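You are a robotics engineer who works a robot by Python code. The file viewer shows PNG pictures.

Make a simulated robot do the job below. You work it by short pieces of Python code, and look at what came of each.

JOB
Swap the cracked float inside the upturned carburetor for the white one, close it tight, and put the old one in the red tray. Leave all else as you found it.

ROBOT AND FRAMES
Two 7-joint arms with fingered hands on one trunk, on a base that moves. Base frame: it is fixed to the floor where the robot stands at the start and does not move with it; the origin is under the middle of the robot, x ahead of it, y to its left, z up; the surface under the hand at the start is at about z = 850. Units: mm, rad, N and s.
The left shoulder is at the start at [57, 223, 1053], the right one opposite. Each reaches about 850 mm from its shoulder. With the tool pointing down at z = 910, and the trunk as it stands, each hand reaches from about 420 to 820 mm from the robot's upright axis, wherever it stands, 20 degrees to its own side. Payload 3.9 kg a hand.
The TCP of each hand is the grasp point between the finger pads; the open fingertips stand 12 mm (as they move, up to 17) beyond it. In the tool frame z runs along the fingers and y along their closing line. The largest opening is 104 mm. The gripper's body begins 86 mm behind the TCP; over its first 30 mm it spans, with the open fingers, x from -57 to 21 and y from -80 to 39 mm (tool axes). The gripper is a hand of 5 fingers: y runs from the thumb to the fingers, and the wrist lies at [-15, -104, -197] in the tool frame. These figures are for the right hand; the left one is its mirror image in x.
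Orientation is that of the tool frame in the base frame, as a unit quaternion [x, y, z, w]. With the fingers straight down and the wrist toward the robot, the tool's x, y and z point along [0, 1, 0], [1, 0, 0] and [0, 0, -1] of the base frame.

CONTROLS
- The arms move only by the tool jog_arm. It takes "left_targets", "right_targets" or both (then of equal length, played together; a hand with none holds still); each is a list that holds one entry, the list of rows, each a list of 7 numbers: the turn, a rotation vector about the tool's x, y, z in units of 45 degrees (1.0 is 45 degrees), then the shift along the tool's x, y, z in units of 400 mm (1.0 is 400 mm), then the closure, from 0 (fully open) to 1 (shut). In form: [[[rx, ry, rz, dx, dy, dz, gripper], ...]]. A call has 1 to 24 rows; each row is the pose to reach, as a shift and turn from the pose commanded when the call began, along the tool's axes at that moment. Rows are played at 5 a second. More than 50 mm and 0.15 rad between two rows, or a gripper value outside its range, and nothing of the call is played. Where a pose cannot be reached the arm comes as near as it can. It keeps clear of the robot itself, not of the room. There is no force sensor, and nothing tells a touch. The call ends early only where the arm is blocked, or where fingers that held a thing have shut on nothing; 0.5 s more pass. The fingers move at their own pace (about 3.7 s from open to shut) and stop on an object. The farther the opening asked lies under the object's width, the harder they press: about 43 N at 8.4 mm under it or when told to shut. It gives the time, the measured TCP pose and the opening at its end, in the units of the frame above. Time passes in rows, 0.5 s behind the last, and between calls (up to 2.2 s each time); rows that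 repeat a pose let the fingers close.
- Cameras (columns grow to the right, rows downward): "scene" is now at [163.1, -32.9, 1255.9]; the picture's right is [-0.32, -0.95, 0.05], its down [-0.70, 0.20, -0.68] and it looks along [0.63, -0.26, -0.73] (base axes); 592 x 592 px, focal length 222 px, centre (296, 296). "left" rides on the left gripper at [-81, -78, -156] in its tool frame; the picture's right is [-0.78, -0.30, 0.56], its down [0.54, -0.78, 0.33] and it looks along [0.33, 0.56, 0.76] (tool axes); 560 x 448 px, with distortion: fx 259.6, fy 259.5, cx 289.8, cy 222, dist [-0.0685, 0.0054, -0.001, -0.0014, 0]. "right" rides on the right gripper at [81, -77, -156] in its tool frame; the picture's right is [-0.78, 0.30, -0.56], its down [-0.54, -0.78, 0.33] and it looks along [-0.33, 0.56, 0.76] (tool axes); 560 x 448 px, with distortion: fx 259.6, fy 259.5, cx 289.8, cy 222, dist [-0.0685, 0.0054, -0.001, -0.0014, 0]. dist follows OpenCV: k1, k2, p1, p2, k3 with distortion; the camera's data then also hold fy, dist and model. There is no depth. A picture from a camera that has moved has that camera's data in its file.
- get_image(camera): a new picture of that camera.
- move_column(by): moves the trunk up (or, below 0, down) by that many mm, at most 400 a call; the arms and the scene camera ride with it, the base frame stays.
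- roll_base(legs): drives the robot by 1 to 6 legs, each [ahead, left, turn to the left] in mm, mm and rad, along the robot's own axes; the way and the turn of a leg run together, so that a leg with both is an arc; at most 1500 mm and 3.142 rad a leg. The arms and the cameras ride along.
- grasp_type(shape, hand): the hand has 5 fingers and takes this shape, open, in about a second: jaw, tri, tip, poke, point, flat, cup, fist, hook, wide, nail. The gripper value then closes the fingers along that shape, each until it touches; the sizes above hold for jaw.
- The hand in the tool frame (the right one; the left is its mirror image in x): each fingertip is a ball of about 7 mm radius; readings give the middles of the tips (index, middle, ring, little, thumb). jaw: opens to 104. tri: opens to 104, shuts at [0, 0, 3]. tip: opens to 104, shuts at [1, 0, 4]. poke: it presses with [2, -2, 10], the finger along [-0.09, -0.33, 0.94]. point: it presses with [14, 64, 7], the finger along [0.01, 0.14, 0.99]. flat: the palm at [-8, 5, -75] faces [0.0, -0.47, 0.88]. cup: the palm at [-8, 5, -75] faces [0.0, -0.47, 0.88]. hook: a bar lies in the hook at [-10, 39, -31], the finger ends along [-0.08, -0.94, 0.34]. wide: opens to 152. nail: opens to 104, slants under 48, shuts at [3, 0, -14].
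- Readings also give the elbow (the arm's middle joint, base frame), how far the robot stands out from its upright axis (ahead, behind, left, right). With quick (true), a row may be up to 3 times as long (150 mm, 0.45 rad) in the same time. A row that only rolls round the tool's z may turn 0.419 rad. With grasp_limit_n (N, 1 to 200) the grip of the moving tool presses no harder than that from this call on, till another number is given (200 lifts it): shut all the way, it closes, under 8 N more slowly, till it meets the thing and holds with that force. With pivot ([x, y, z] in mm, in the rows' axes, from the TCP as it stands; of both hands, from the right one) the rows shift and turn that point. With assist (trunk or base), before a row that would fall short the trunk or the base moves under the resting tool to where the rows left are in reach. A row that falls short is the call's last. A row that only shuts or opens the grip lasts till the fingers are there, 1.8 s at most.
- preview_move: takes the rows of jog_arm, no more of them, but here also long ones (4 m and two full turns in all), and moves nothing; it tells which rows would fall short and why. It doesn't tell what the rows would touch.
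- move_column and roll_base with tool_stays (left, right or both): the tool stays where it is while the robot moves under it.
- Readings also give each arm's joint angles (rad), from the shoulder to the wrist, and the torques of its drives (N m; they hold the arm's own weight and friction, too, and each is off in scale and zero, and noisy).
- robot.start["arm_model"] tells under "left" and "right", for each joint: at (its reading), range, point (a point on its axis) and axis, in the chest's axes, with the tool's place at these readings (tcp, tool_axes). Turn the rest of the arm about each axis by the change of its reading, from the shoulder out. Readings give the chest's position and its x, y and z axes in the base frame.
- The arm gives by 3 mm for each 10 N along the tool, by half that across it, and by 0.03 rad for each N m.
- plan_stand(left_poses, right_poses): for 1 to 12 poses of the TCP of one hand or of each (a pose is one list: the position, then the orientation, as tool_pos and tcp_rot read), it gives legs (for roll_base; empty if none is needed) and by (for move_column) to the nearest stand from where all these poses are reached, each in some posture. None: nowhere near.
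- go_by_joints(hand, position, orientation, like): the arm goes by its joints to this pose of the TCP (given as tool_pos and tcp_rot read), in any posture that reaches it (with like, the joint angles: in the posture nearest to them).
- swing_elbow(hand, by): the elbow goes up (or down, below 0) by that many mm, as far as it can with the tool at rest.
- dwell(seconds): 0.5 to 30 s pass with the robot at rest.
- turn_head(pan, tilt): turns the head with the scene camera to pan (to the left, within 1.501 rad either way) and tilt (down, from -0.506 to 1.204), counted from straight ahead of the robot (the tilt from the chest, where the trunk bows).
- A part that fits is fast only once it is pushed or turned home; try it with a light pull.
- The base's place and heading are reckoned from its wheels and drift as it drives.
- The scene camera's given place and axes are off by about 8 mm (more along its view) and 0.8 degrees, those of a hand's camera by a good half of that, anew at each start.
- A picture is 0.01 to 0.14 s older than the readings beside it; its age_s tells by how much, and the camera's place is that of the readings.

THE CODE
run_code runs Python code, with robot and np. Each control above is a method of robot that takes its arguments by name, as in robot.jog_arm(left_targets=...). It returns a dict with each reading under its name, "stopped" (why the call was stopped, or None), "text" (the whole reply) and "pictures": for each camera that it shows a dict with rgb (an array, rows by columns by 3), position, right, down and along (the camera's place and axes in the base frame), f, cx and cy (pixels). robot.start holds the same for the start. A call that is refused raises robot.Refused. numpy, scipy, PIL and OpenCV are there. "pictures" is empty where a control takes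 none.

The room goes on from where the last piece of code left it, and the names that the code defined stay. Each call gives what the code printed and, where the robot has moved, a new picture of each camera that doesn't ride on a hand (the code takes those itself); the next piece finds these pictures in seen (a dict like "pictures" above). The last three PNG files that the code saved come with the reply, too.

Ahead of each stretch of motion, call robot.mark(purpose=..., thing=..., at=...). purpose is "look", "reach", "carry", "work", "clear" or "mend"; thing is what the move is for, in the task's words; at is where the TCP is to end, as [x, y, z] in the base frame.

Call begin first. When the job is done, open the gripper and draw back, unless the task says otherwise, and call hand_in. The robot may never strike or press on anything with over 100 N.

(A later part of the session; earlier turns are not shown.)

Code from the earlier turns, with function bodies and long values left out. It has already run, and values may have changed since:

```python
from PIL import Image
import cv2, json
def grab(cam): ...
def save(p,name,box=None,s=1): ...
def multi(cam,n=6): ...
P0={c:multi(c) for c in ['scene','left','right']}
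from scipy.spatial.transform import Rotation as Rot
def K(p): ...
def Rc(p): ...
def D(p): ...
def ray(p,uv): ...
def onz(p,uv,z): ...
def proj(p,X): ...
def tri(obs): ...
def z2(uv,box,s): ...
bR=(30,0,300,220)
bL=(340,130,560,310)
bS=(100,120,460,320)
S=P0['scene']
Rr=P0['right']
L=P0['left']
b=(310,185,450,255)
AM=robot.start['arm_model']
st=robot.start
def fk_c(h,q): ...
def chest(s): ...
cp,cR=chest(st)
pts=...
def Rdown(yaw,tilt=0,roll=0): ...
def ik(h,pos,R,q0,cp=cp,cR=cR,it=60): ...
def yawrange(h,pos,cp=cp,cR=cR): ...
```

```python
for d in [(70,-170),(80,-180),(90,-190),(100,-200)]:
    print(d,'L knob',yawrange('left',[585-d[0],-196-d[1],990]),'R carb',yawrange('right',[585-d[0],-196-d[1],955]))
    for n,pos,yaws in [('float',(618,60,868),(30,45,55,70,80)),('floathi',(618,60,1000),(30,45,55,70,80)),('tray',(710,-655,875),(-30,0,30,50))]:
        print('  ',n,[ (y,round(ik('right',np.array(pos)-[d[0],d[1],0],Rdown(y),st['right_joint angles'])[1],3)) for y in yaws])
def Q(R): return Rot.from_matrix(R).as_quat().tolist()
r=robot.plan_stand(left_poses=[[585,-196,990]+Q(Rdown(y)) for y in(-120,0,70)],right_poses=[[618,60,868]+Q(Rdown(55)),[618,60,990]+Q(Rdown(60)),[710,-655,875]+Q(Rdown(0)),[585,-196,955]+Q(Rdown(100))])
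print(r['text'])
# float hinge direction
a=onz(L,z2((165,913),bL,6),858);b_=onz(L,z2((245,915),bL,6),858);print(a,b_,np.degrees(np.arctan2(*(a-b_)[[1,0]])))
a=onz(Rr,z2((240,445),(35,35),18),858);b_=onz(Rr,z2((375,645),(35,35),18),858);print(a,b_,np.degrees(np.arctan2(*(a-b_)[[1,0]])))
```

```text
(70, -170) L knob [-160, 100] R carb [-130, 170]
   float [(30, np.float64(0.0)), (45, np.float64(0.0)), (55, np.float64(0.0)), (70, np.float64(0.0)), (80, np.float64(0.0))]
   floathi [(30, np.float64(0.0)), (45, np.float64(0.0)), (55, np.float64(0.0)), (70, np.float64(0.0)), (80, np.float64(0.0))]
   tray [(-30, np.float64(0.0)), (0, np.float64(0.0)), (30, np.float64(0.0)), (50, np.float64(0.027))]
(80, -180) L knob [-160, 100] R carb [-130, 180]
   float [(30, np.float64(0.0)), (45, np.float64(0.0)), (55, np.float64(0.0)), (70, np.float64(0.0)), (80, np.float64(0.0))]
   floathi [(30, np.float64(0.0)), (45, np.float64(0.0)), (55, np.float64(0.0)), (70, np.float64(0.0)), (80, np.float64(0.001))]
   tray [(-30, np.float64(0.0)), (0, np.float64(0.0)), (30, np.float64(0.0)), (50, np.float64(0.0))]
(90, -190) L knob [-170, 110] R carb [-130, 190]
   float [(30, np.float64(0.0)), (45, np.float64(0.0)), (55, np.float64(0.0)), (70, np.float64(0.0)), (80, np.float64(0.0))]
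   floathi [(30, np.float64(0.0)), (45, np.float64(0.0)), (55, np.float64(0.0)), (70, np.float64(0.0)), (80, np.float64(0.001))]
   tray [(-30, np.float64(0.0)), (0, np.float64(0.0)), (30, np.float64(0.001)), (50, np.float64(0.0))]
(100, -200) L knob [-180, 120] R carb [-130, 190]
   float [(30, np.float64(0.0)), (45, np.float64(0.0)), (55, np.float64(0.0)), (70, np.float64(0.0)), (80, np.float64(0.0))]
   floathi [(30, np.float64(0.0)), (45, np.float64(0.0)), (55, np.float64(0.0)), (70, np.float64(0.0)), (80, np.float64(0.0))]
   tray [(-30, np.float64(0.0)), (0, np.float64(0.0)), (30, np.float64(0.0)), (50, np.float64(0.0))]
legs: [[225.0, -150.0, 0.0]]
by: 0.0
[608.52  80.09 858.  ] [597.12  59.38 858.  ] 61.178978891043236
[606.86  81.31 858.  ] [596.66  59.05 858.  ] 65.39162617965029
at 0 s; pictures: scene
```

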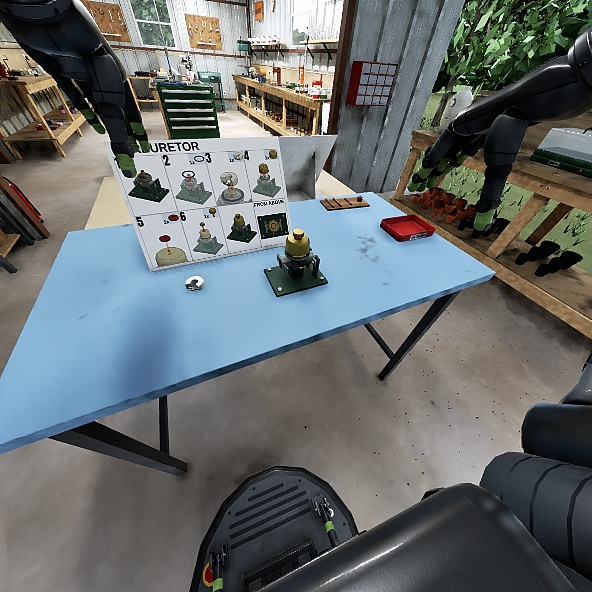

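```python
cur=dict(st)
def pose(h,s=None):
    s=s or cur
    return np.array(s[h+'_tool_pos'],float),Rot.from_quat(s[h+'_tcp_rot']).as_matrix()
def row(p0,R0,p,R,g):
    return list(Rot.from_matrix(R0.T@R).as_rotvec()/(np.pi/4))+list(R0.T@(np.array(p)-p0)/400)+[g]
def prev(h,poses,g=0):
    p0,R0=pose(h)
    rows=[[float(x) for x in row(p0,R0,p,R,g)] for p,R in poses]
    try: return robot.preview_move(**{h+'_targets':[rows]})['text']
    except robot.Refused as e: return 'REFUSED '+str(e)
for d in [(90,-180,0),(130,-170,0)]:
    d=np.array(d);print('=====',d)
    k=np.array([585,-196,990])-d
    print(prev('left',[(k+[0,0,60],Rdown(-60))]+[(k,Rdown(y)) for y in(-80,-100,-120,-140)]))
    print(prev('left',[(k+[0,0,60],Rdown(0))]+[(k,Rdown(y)) for y in(20,40,60,80,100)]))
    f=np.array([618,60,868])-d
    print(prev('right',[(k+[0,0,60],Rdown(60)),(k-[0,0,30],Rdown(100)),(f+[0,0,120],Rdown(63)),(f,Rdown(63)),(k+[0,0,60],Rdown(60)),(np.array([710,-655,875])-d,Rdown(0))]))
```

```text
===== [  90 -180    0]
every row is in reach
left fingertips at the last pose, as now bent (base frame): [[445.0, -47.0, 988.0], [455.0, -61.0, 987.0], [466.0, -74.0, 991.0], [477.0, -84.0, 1010.0], [539.0, 24.0, 989.0]]
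every row is in reach
left fingertips at the last pose, as now bent (base frame): [[490.0, 44.0, 988.0], [473.0, 42.0, 987.0], [456.0, 40.0, 991.0], [441.0, 35.0, 1010.0], [504.0, -72.0, 989.0]]
right hand would fall short: row 3, 4, 5 (row 3: the arm would meet the other arm; short by 140.0 mm and 0.332 rad; another posture of the arm reaches the last pose; with assist the robot looks for a place from which the rows are in reach)
right fingertips at the last pose, as now bent (base frame): [[677.0, -468.0, 873.0], [679.0, -485.0, 872.0], [679.0, -501.0, 876.0], [677.0, -516.0, 895.0], [560.0, -474.0, 874.0]]
===== [ 130 -170    0]
every row is in reach
left fingertips at the last pose, as now bent (base frame): [[405.0, -57.0, 988.0], [415.0, -70.0, 987.0], [426.0, -84.0, 991.0], [437.0, -94.0, 1010.0], [499.0, 14.0, 989.0]]
every row is in reach
left fingertips at the last pose, as now bent (base frame): [[450.0, 34.0, 988.0], [433.0, 32.0, 987.0], [416.0, 30.0, 991.0], [401.0, 25.0, 1010.0], [464.0, -82.0, 989.0]]
right hand would fall short: row 3, 4, 5 (row 3: the arm would meet the other arm; short by 128.0 mm and 0.314 rad; another posture of the arm reaches the last pose; with assist the robot looks for a place from which the rows are in reach)
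right fingertips at the last pose, as now bent (base frame): [[637.0, -478.0, 873.0], [639.0, -495.0, 872.0], [639.0, -512.0, 876.0], [637.0, -526.0, 895.0], [521.0, -484.0, 874.0]]
at 0 s; pictures: scene
```

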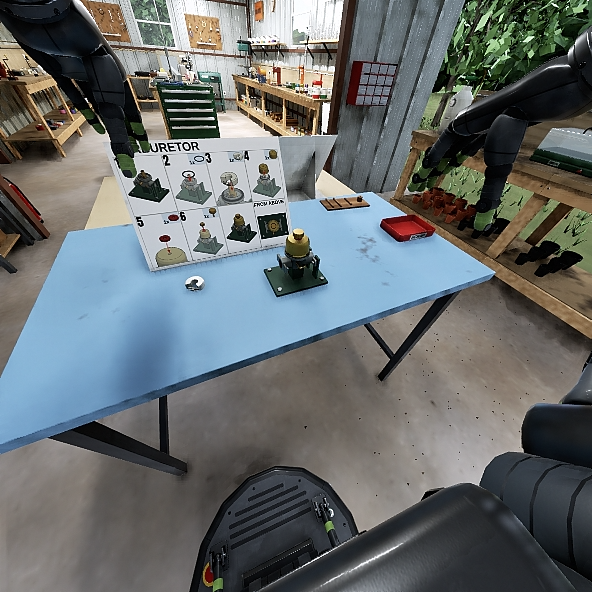

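```python
LOG=[]
def upd(r):
    for k,v in r.items():
        if k not in('pictures',): cur[k]=v
    if r.get('stopped'): print('STOPPED',r['stopped'])
    return r
robot.mark(purpose='reach',thing='carburetor thumb screw',at=[676,-112,1162])
r=upd(robot.roll_base(legs=[[118,-172,0]]))
print(r['text'])
def snap(c,n=4):
    p=multi(c,n)
    if c!='scene':
        p['hand']=c;p['tp'],p['tR']=pose(c);p['tips']=np.array(cur[c+'_fingertips'])
    return p
P1={c:snap(c) for c in ['scene','left','right']}
save(P1['left'],'b.png',s=2);save(P1['right'],'c.png',s=2)
```

```text
time_s: 2.3
left_tool_pos: [672.9, -114.0, 1161.6]
left_tcp_rot: [0.706, 0.708, 0.0, -0.002]
left_width: 103.7
left_shape: jaw
left_fingertips: [[-6.0, 57.0, 2.7], [10.9, 58.4, 4.4], [27.7, 59.6, -0.4], [43.5, 57.3, -19.2], [-0.1, -58.9, 2.6]]
left_joint angles: [1.995, 0.208, -0.881, 1.332, 1.009, -2.014, 0.862]
left_joint torques: [16.35, -0.73, 5.18, 2.68, -0.93, 0.92, -0.14]
left_elbow: [484.5, 106.1, 1149.2]
right_tool_pos: [487.6, -503.8, 1143.3]
right_tcp_rot: [0.707, 0.707, -0.001, 0.0]
right_width: 103.5
right_shape: jaw
right_fingertips: [[6.5, 57.6, 3.1], [-11.4, 59.0, 3.8], [-28.0, 58.6, 0.4], [-43.1, 56.8, -18.4], [0.1, -59.0, 2.1]]
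right_joint angles: [2.112, 1.201, -0.878, 1.998, 1.669, -2.012, 0.784]
right_joint torques: [11.69, -3.08, 3.71, -2.08, -0.67, 0.81, -0.09]
right_elbow: [291.9, -695.5, 1113.8]
trunk travel left (down, up): [-177.0, 214.0]
robot x, y, heading: [122.5, -177.7, 0.003]
stands out: [632.0, 423.0, 353.0, 600.0]
chest position: [137.2, -175.0, 1058.8]
chest axes: [[0.9863, 0.0007, -0.1648], [-0.0005, 1.0, 0.0011], [0.1648, -0.001, 0.9863]]
head pan, tilt: [-0.333, 0.661]
at 2 s; pictures: scene, b.png, c.png
```

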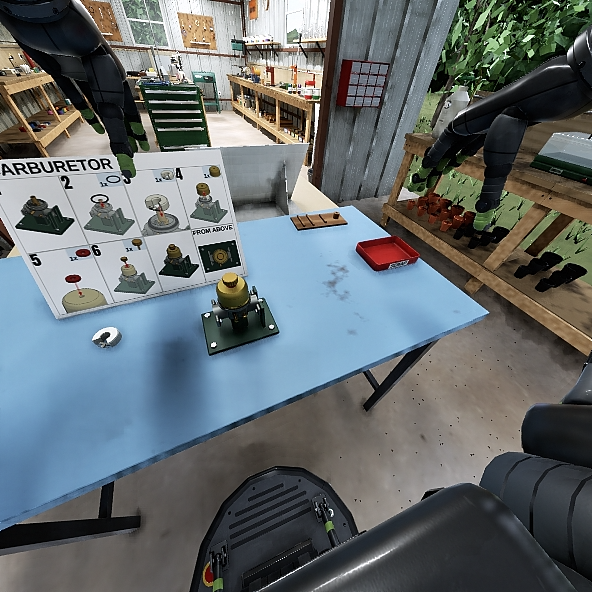

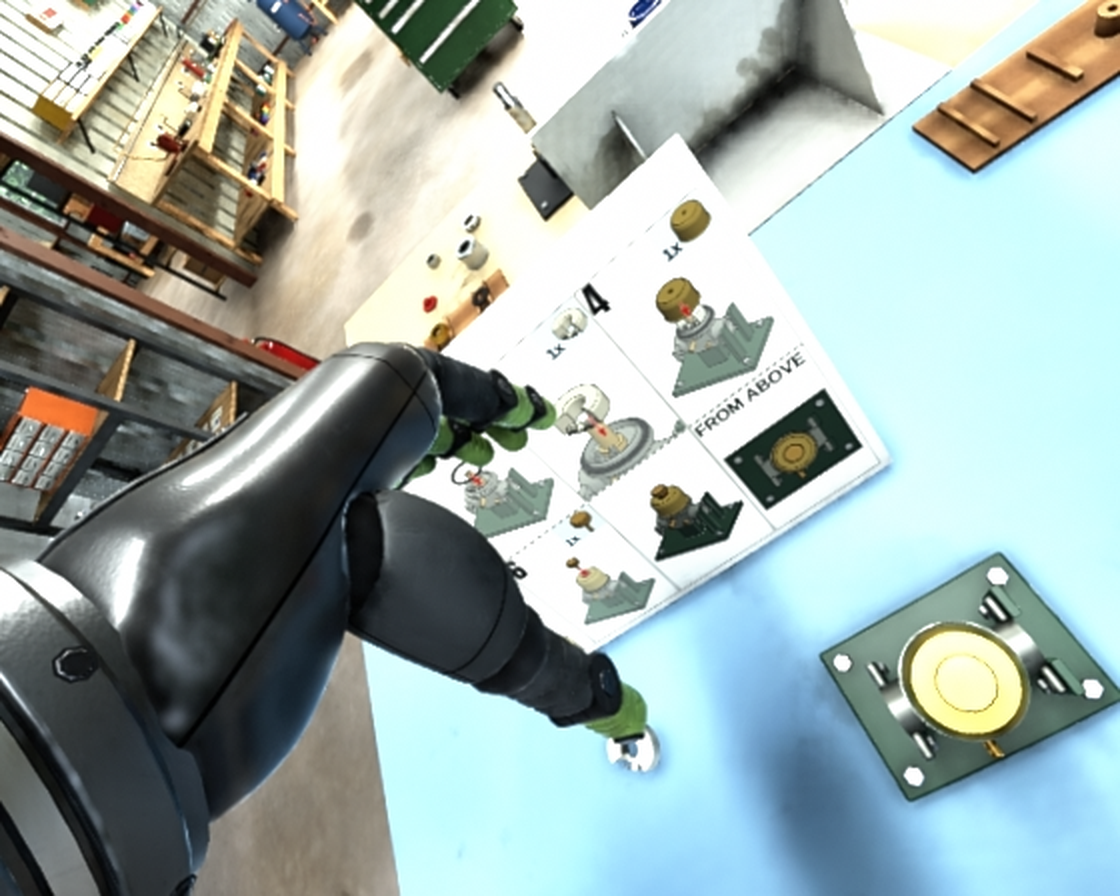

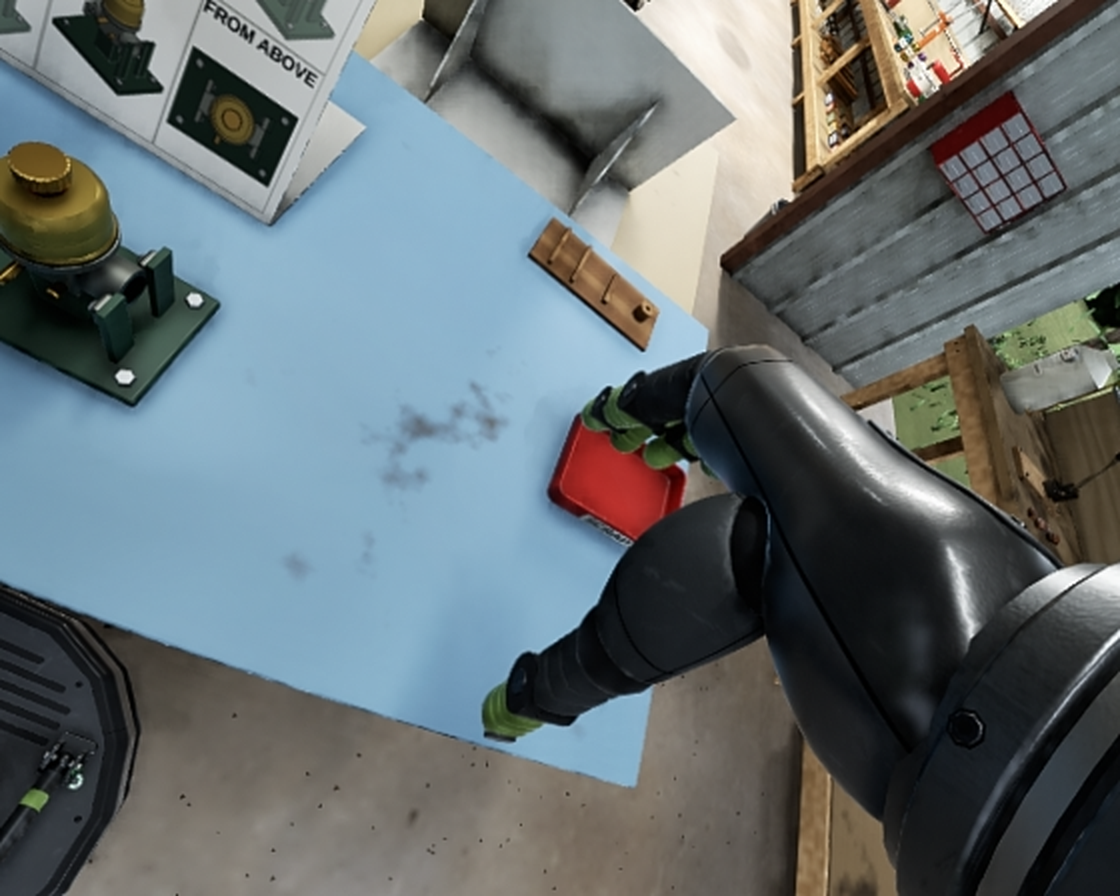

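```python
robot.mark(purpose='reach',thing='carburetor thumb screw',at=[585,-196,990])
r=upd(robot.grasp_type(shape='tri',hand='left'))
r=upd(robot.grasp_type(shape='tri',hand='right'))
for h in('left','right'): print(cur[h+'_fingertips'],cur[h+'_width'],cur[h+'_tool_pos'],cur[h+'_tcp_rot'])
save(P1['left'],'a.png',(400,265,560,410),7)
save(P1['right'],'b.png',(0,60,120,210),7)
save(P1['left'],'c.png',(265,140,395,260),9)
```

```text
[[-7.7, 57.6, 3.7], [9.8, 59.4, 4.2], [25.1, -6.6, -55.2], [35.6, -8.9, -61.1], [-0.3, -59.3, 2.6]] 102.1 [671.7, -114.4, 1162.2] [0.706, 0.708, -0.001, -0.002]
[[8.4, 58.3, 3.5], [-9.0, 58.3, 4.1], [-24.5, -7.0, -53.4], [-37.3, -8.7, -57.7], [0.2, -60.0, 2.0]] 102.2 [486.3, -503.5, 1143.0] [0.707, 0.707, -0.001, 0.0]
at 4 s; pictures: scene, a.png, b.png, c.png
```

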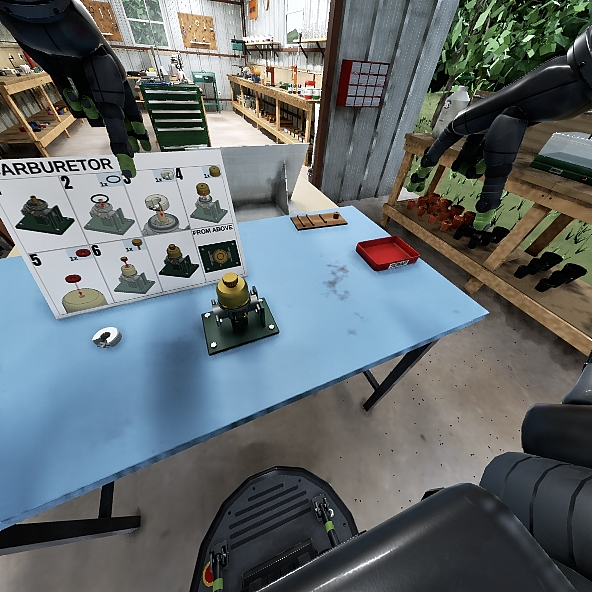

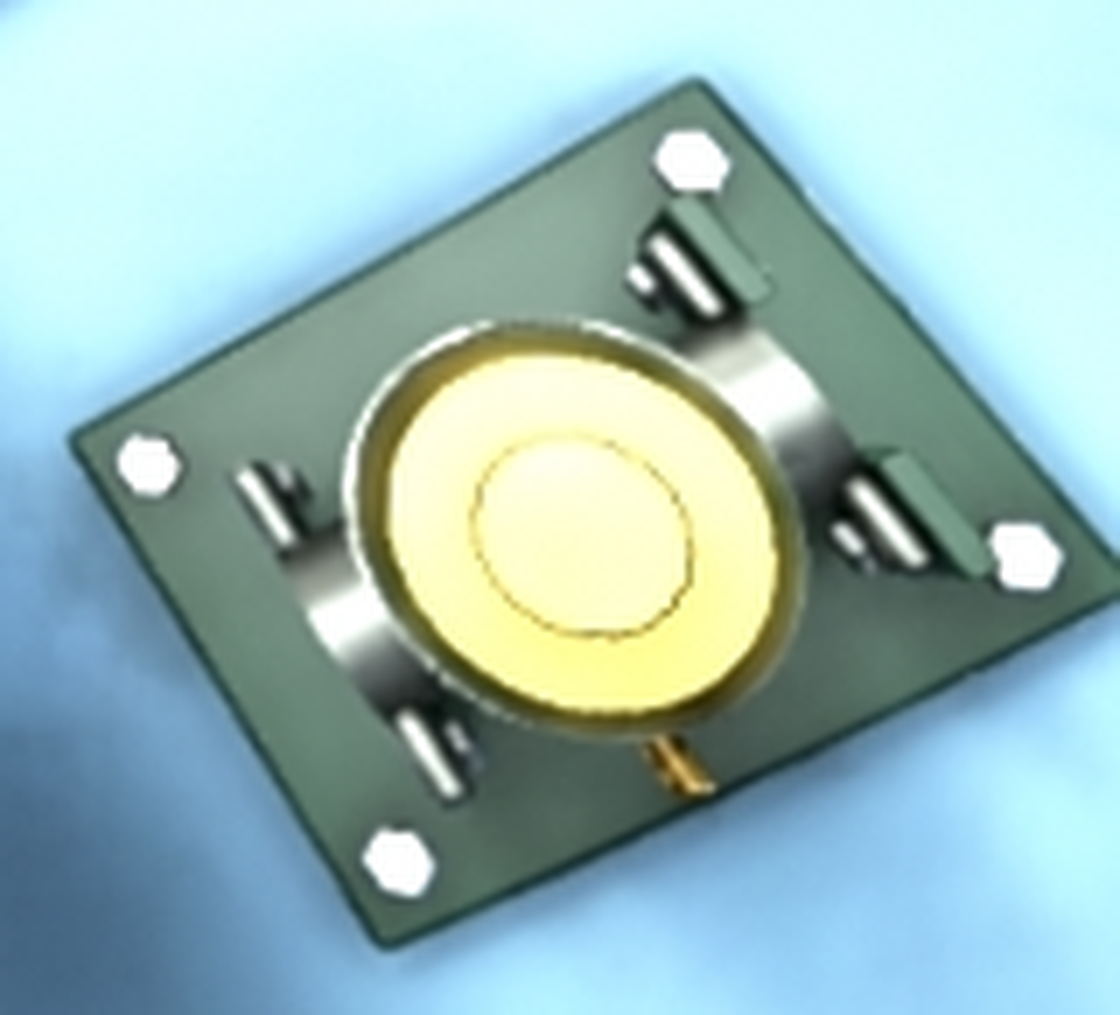

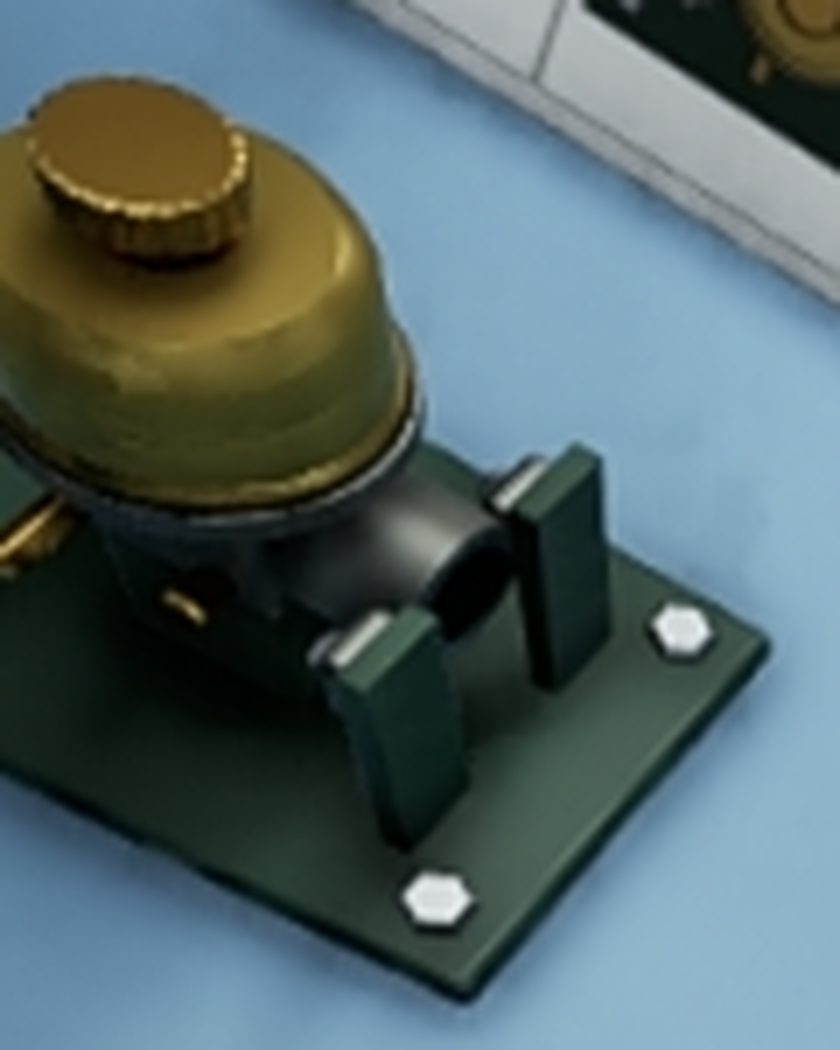

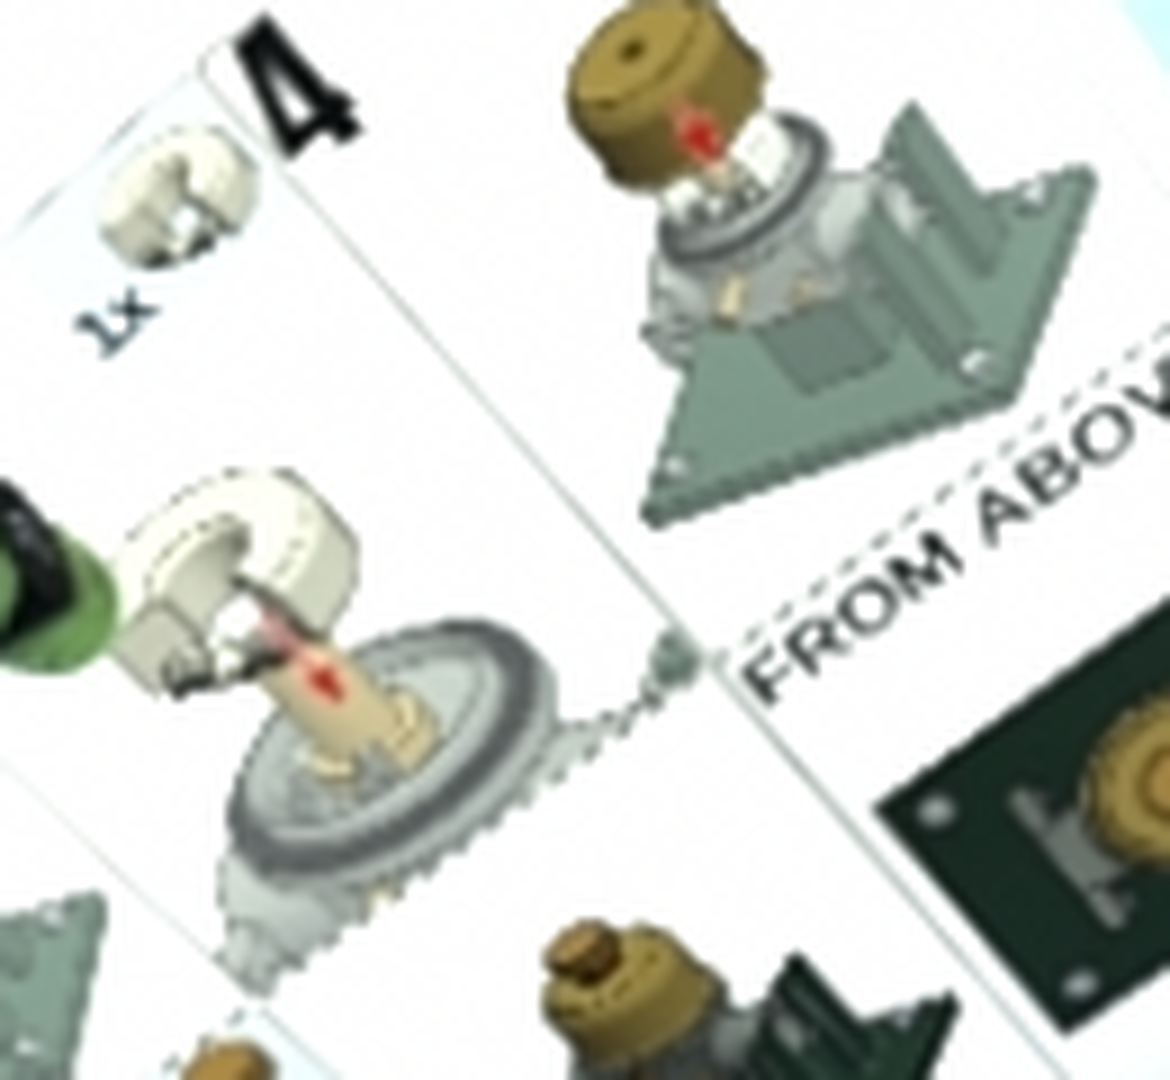

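```python
from scipy.spatial.transform import Slerp
cmd={h:[pose(h)[0],Rdown(0),0.0] for h in('left','right')}
def G(w): return float(np.clip(1-w/104,0,1))
def seg(a,b,n=None,v=40,w=0.13,ease=True):
    (p0,R0,g0),(p1,R1,g1)=a,b
    p1=np.array(p1,float);rv=Rot.from_matrix(R0.T@R1).as_rotvec()
    if n is None: n=int(max(1,np.ceil((1.15 if ease else 1)*max(np.linalg.norm(p1-p0)/v,np.linalg.norm(rv)/w))))
    out=[]
    for i in range(1,n+1):
        t=i/n; s=t-0.15*np.sin(2*np.pi*t)/(2*np.pi) if ease else t
        out.append([p0+(p1-p0)*s,R0@Rot.from_rotvec(rv*s).as_matrix(),g0+(g1-g0)*t])
    return out
def path(h,wps):
    a=cmd[h];out=[]
    for wp in wps:
        kw=wp[3] if len(wp)>3 else {}
        b=[np.array(a[0] if wp[0] is None else wp[0],float),a[1] if wp[1] is None else wp[1],a[2] if wp[2] is None else wp[2]]
        out+=seg(a,b,**kw);a=b
    return out
def yawof(R): return np.degrees(np.arctan2(R[1,1],R[0,1]))
def show(h):
    p,R=pose(h)
    print(h,'t',cur['time_s'],'pos',p,'err',p-cmd[h][0],'yaw %.1f'%yawof(R),'roterr deg',np.degrees(Rot.from_matrix(R@cmd[h][1].T).as_rotvec()),'w',cur[h+'_width'],'tips',[cur[h+'_fingertips'][i] for i in(0,1,4)])
def play(paths,check=False,quiet=False,**kw):
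    args={}
    for h,ps in paths.items():
        p0,R0,_=cmd[h]
        args[h+'_targets']=[[[float(x) for x in row(p0,R0,p,R,min(1,max(0,g)))] for p,R,g in ps]]
    if check: 
        print(len(ps),robot.preview_move(**args)['text']);return
    r=upd(robot.jog_arm(**args,**kw))
    for h,ps in paths.items():
        cmd[h]=[ps[-1][0].copy(),ps[-1][1].copy(),ps[-1][2]]
        if not quiet: show(h)
    extra=[l for l in r['text'].split('\n') if not any(l.startswith(k) for k in st.keys())]
    if extra: print(extra)
    LOG.append({k:v for k,v in r.items() if k!='pictures'})
    return r
pl=path('left',[([600,-180,1090],Rdown(-50),G(70),dict(n=11))])
pr=path('right',[([500,-450,1010],Rdown(60),G(90),dict(n=11))])
play({'left':pl,'right':pr},check=True)
r=play({'left':pl,'right':pr})
print(r['pictures'].keys())
P2={c:snap(c) for c in ['scene','left','right']}
save(P2['left'],'b.png',s=2);save(P2['right'],'c.png',s=2)
```

```text
11 every row is in reach
left fingertips at the last pose, as now bent (base frame): [[632.0, -228.0, 1088.0], [645.0, -218.0, 1087.0], [615.0, -158.0, 1146.0], [622.0, -149.0, 1152.0], [562.0, -133.0, 1089.0]]
right fingertips at the last pose, as now bent (base frame): [[520.0, -396.0, 1009.0], [536.0, -403.0, 1008.0], [517.0, -469.0, 1066.0], [526.0, -476.0, 1069.0], [468.0, -502.0, 1010.0]]
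left t 7.7 pos [ 600.5 -179.8 1092.2] err [0.5 0.2 2.2] yaw -50.0 roterr deg [ 0.18  0.19 -0.01] w 71.0 tips [[-8.3, 42.3, 4.5], [8.4, 42.3, 3.8], [0.5, -43.3, 3.4]]
right t 7.7 pos [ 497.9 -450.9 1011.9] err [-2.1 -0.9  1.9] yaw 59.9 roterr deg [-0.16  0.28 -0.13] w 88.8 tips [[9.0, 52.0, 4.8], [-9.4, 52.4, 4.1], [-0.3, -53.2, 3.0]]
["left joints allow a turn about the tool's z of: [1.571, -2.269]", "right joints allow a turn about the tool's z of: [3.316, -2.793]"]
dict_keys([])
at 8 s; pictures: scene, b.png, c.png
```

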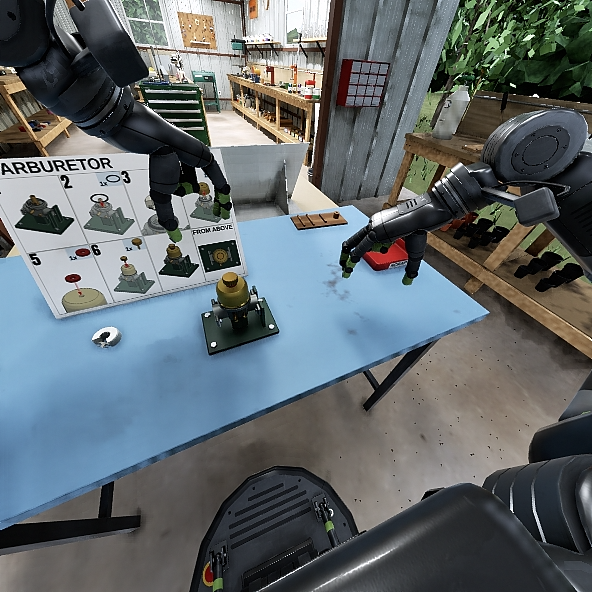

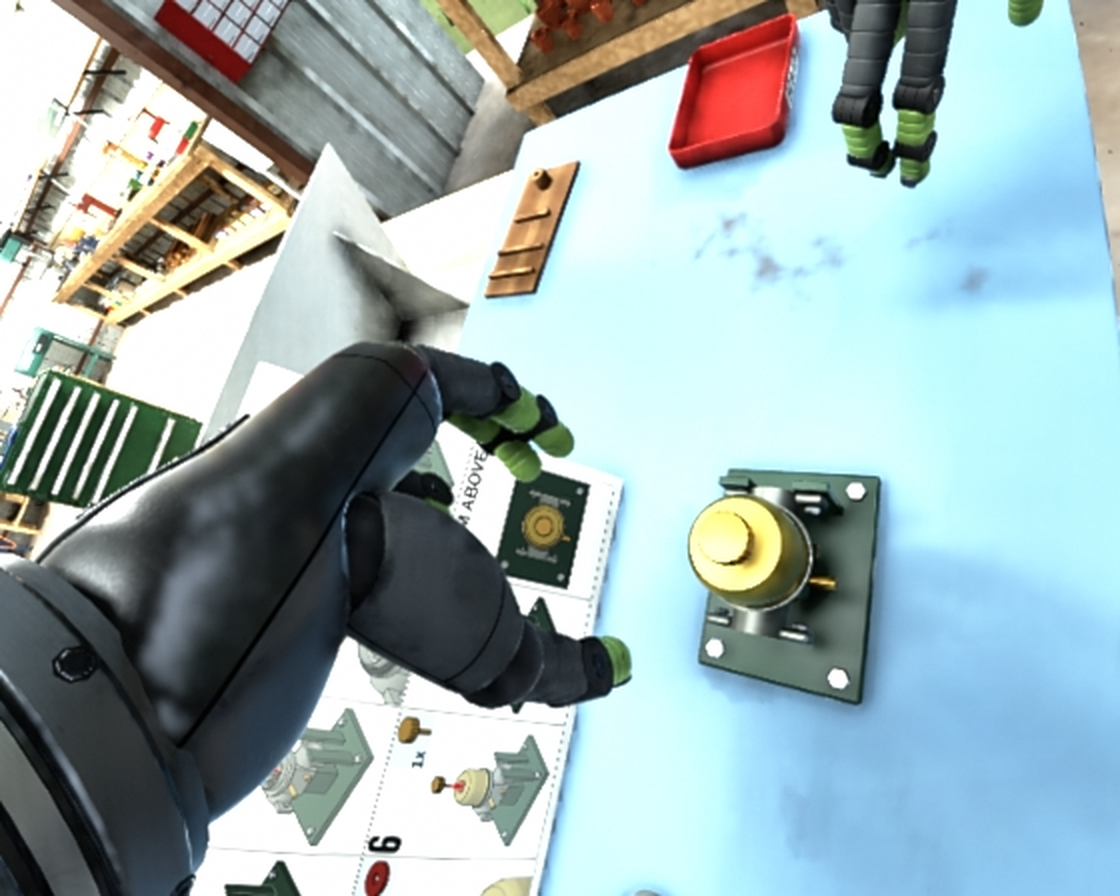

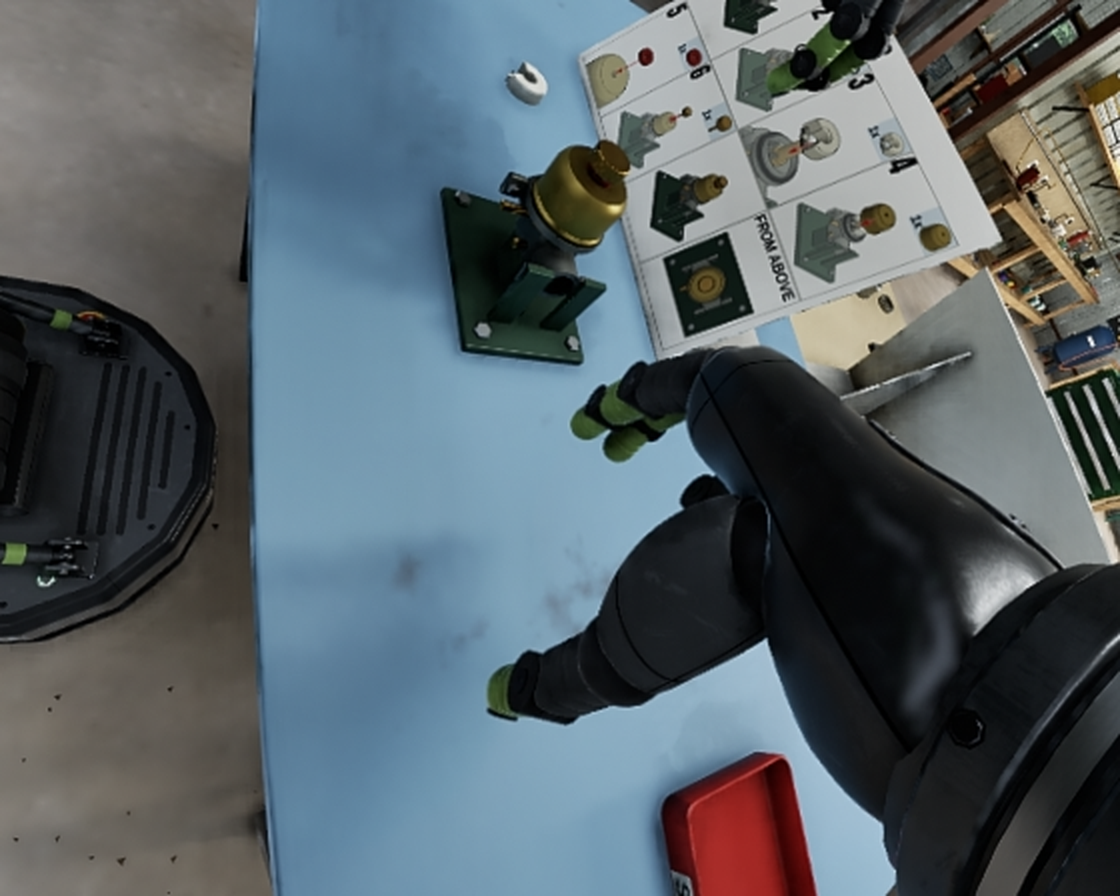

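```python
pl=path('left',[([587,-198,1022],Rdown(-105),G(48),dict(n=9))])
pr=path('right',[([535,-385,955],Rdown(70),G(90),dict(n=9))])
play({'left':pl,'right':pr},check=True)
r=play({'left':pl,'right':pr})
P3={c:snap(c) for c in ['scene','left','right']}
save(P3['left'],'b.png',s=2);save(P3['right'],'c.png',s=2)
```

```text
9 every row is in reach
left fingertips at the last pose, as now bent (base frame): [[568.0, -235.0, 1019.0], [585.0, -240.0, 1019.0], [613.0, -197.0, 1078.0], [625.0, -199.0, 1085.0], [598.0, -155.0, 1020.0]]
right fingertips at the last pose, as now bent (base frame): [[543.0, -333.0, 953.0], [560.0, -339.0, 953.0], [554.0, -400.0, 1012.0], [565.0, -405.0, 1018.0], [515.0, -435.0, 954.0]]
left t 10.1 pos [ 587.5 -197.  1022.6] err [0.5 1.  0.6] yaw -105.1 roterr deg [ 0.04  0.34 -0.06] w 48.8 tips [[-9.1, 30.7, 4.0], [9.0, 30.8, 3.4], [0.0, -32.3, 3.2]]
right t 10.1 pos [ 533.4 -384.7  957.8] err [-1.6  0.3  2.8] yaw 70.1 roterr deg [0.25 0.07 0.08] w 88.8 tips [[9.0, 52.0, 4.8], [-9.4, 52.4, 4.1], [-0.3, -53.2, 3.0]]
["left joints allow a turn about the tool's z of: [1.047, -3.491]", "right joints allow a turn about the tool's z of: [3.491, -2.793]"]
at 10 s; pictures: scene, b.png, c.png
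```

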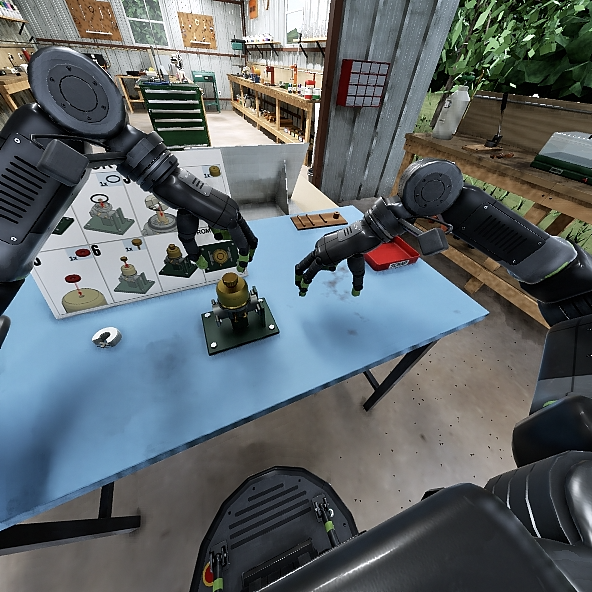

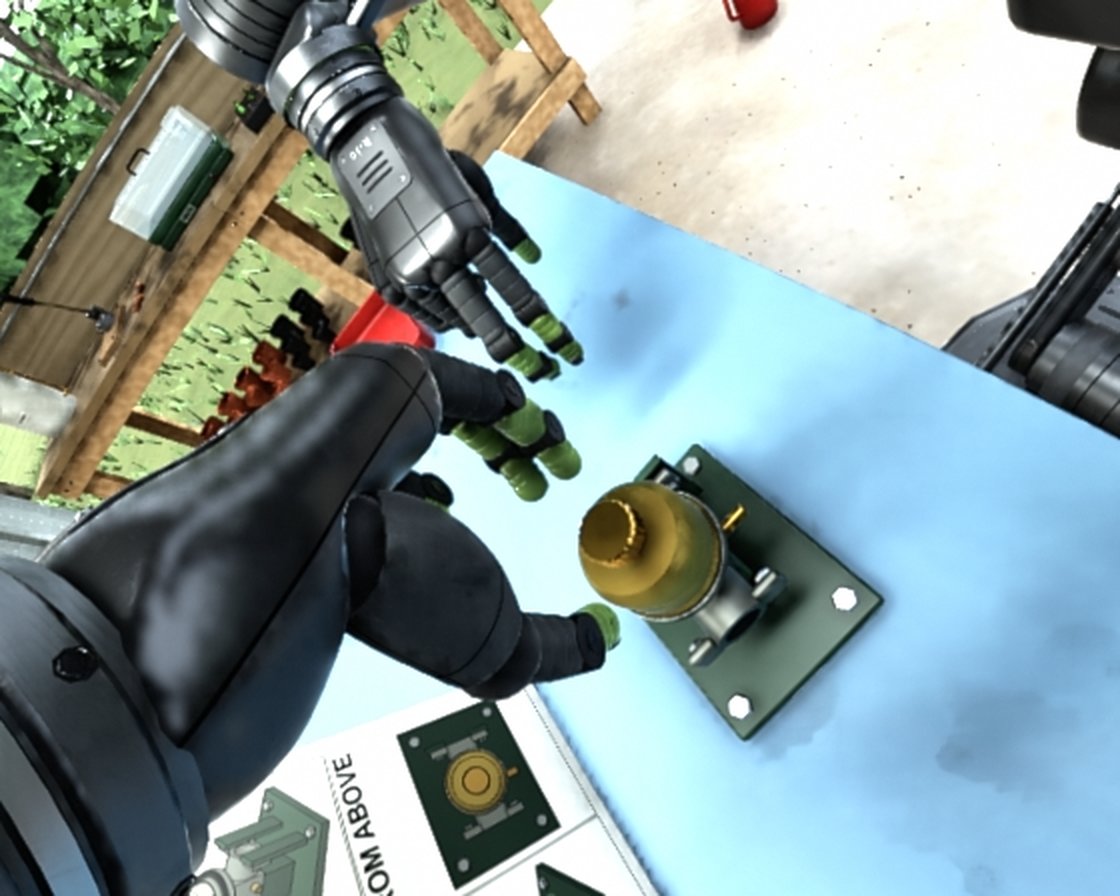

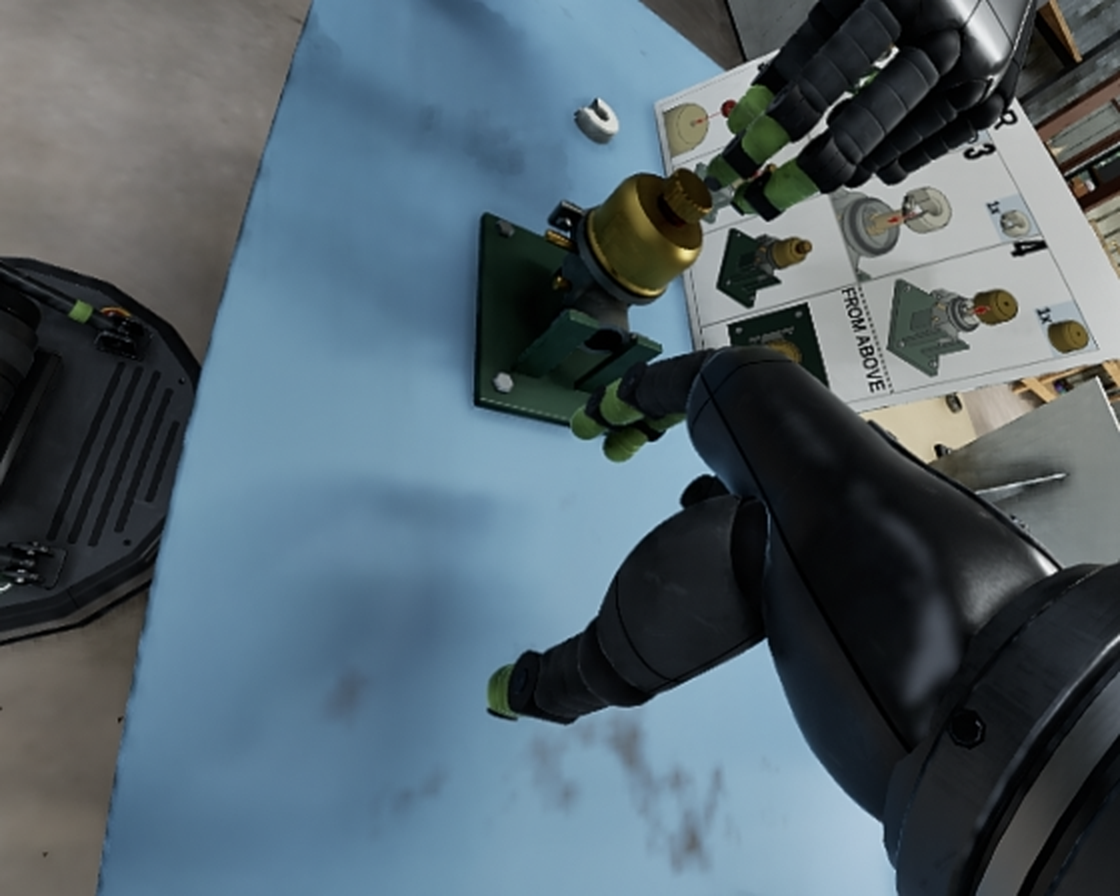

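```python
from PIL import ImageDraw
def crop_at(p,X,half,s,marks=None,curves=None):
    u,v=proj(p,X)[0] if len(X)==3 else X
    box=(int(round(u))-half,int(round(v))-half,int(round(u))+half,int(round(v))+half)
    im=Image.fromarray(p['rgb']).crop(box).resize((2*half*s,2*half*s),Image.BICUBIC)
    d=ImageDraw.Draw(im)
    for m in (marks if marks is not None else []):
        a=(proj(p,m)[0]-box[:2]+0.5)*s; d.line([a[0]-5,a[1],a[0]+5,a[1]],fill=(255,0,255));d.line([a[0],a[1]-5,a[0],a[1]+5],fill=(255,0,255))
    cols=[(255,0,255),(0,255,255),(255,60,0),(0,255,0),(255,255,255),(255,255,0)]
    for i,c in enumerate(curves or []):
        a=(proj(p,c)-box[:2]+0.5)*s
        for x,y in a: d.rectangle([x-0.7,y-0.7,x+0.7,y+0.7],fill=cols[i%6])
    return im,box
def montage(ims,name,nc=3):
    w,h=ims[0].size;nr=-(-len(ims)//nc);M=Image.new('RGB',(w*min(nc,len(ims)),h*nr))
    for i,im in enumerate(ims):M.paste(im,((i%nc)*w,(i//nc)*h))
    M.save(name)
def circ(c,r,n=48,R=np.eye(3)):
    t=np.linspace(0,2*np.pi,n,endpoint=False);return np.array(c,float)+np.c_[r*np.cos(t),r*np.sin(t),0*t]@R.T
V={'L1':P1['left'],'L2':P2['left'],'L3':P3['left'],'R1':P1['right'],'R2':P2['right'],'R3':P3['right']}
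ims=[];boxes={}
for k,p in V.items():
    im,b=crop_at(p,[587,-198,984],25,10);ims.append(im);boxes[k]=b
montage(ims,'a.png');print(boxes)
save(P3['right'],'b.png',(230,60,400,220),7)
```

```text
{'L1': (452, 311, 502, 361), 'L2': (338, 249, 388, 299), 'L3': (289, 254, 339, 304), 'R1': (0, 58, 50, 108), 'R2': (282, 57, 332, 107), 'R3': (320, 74, 370, 124)}
at 10 s; pictures: a.png, b.png
```

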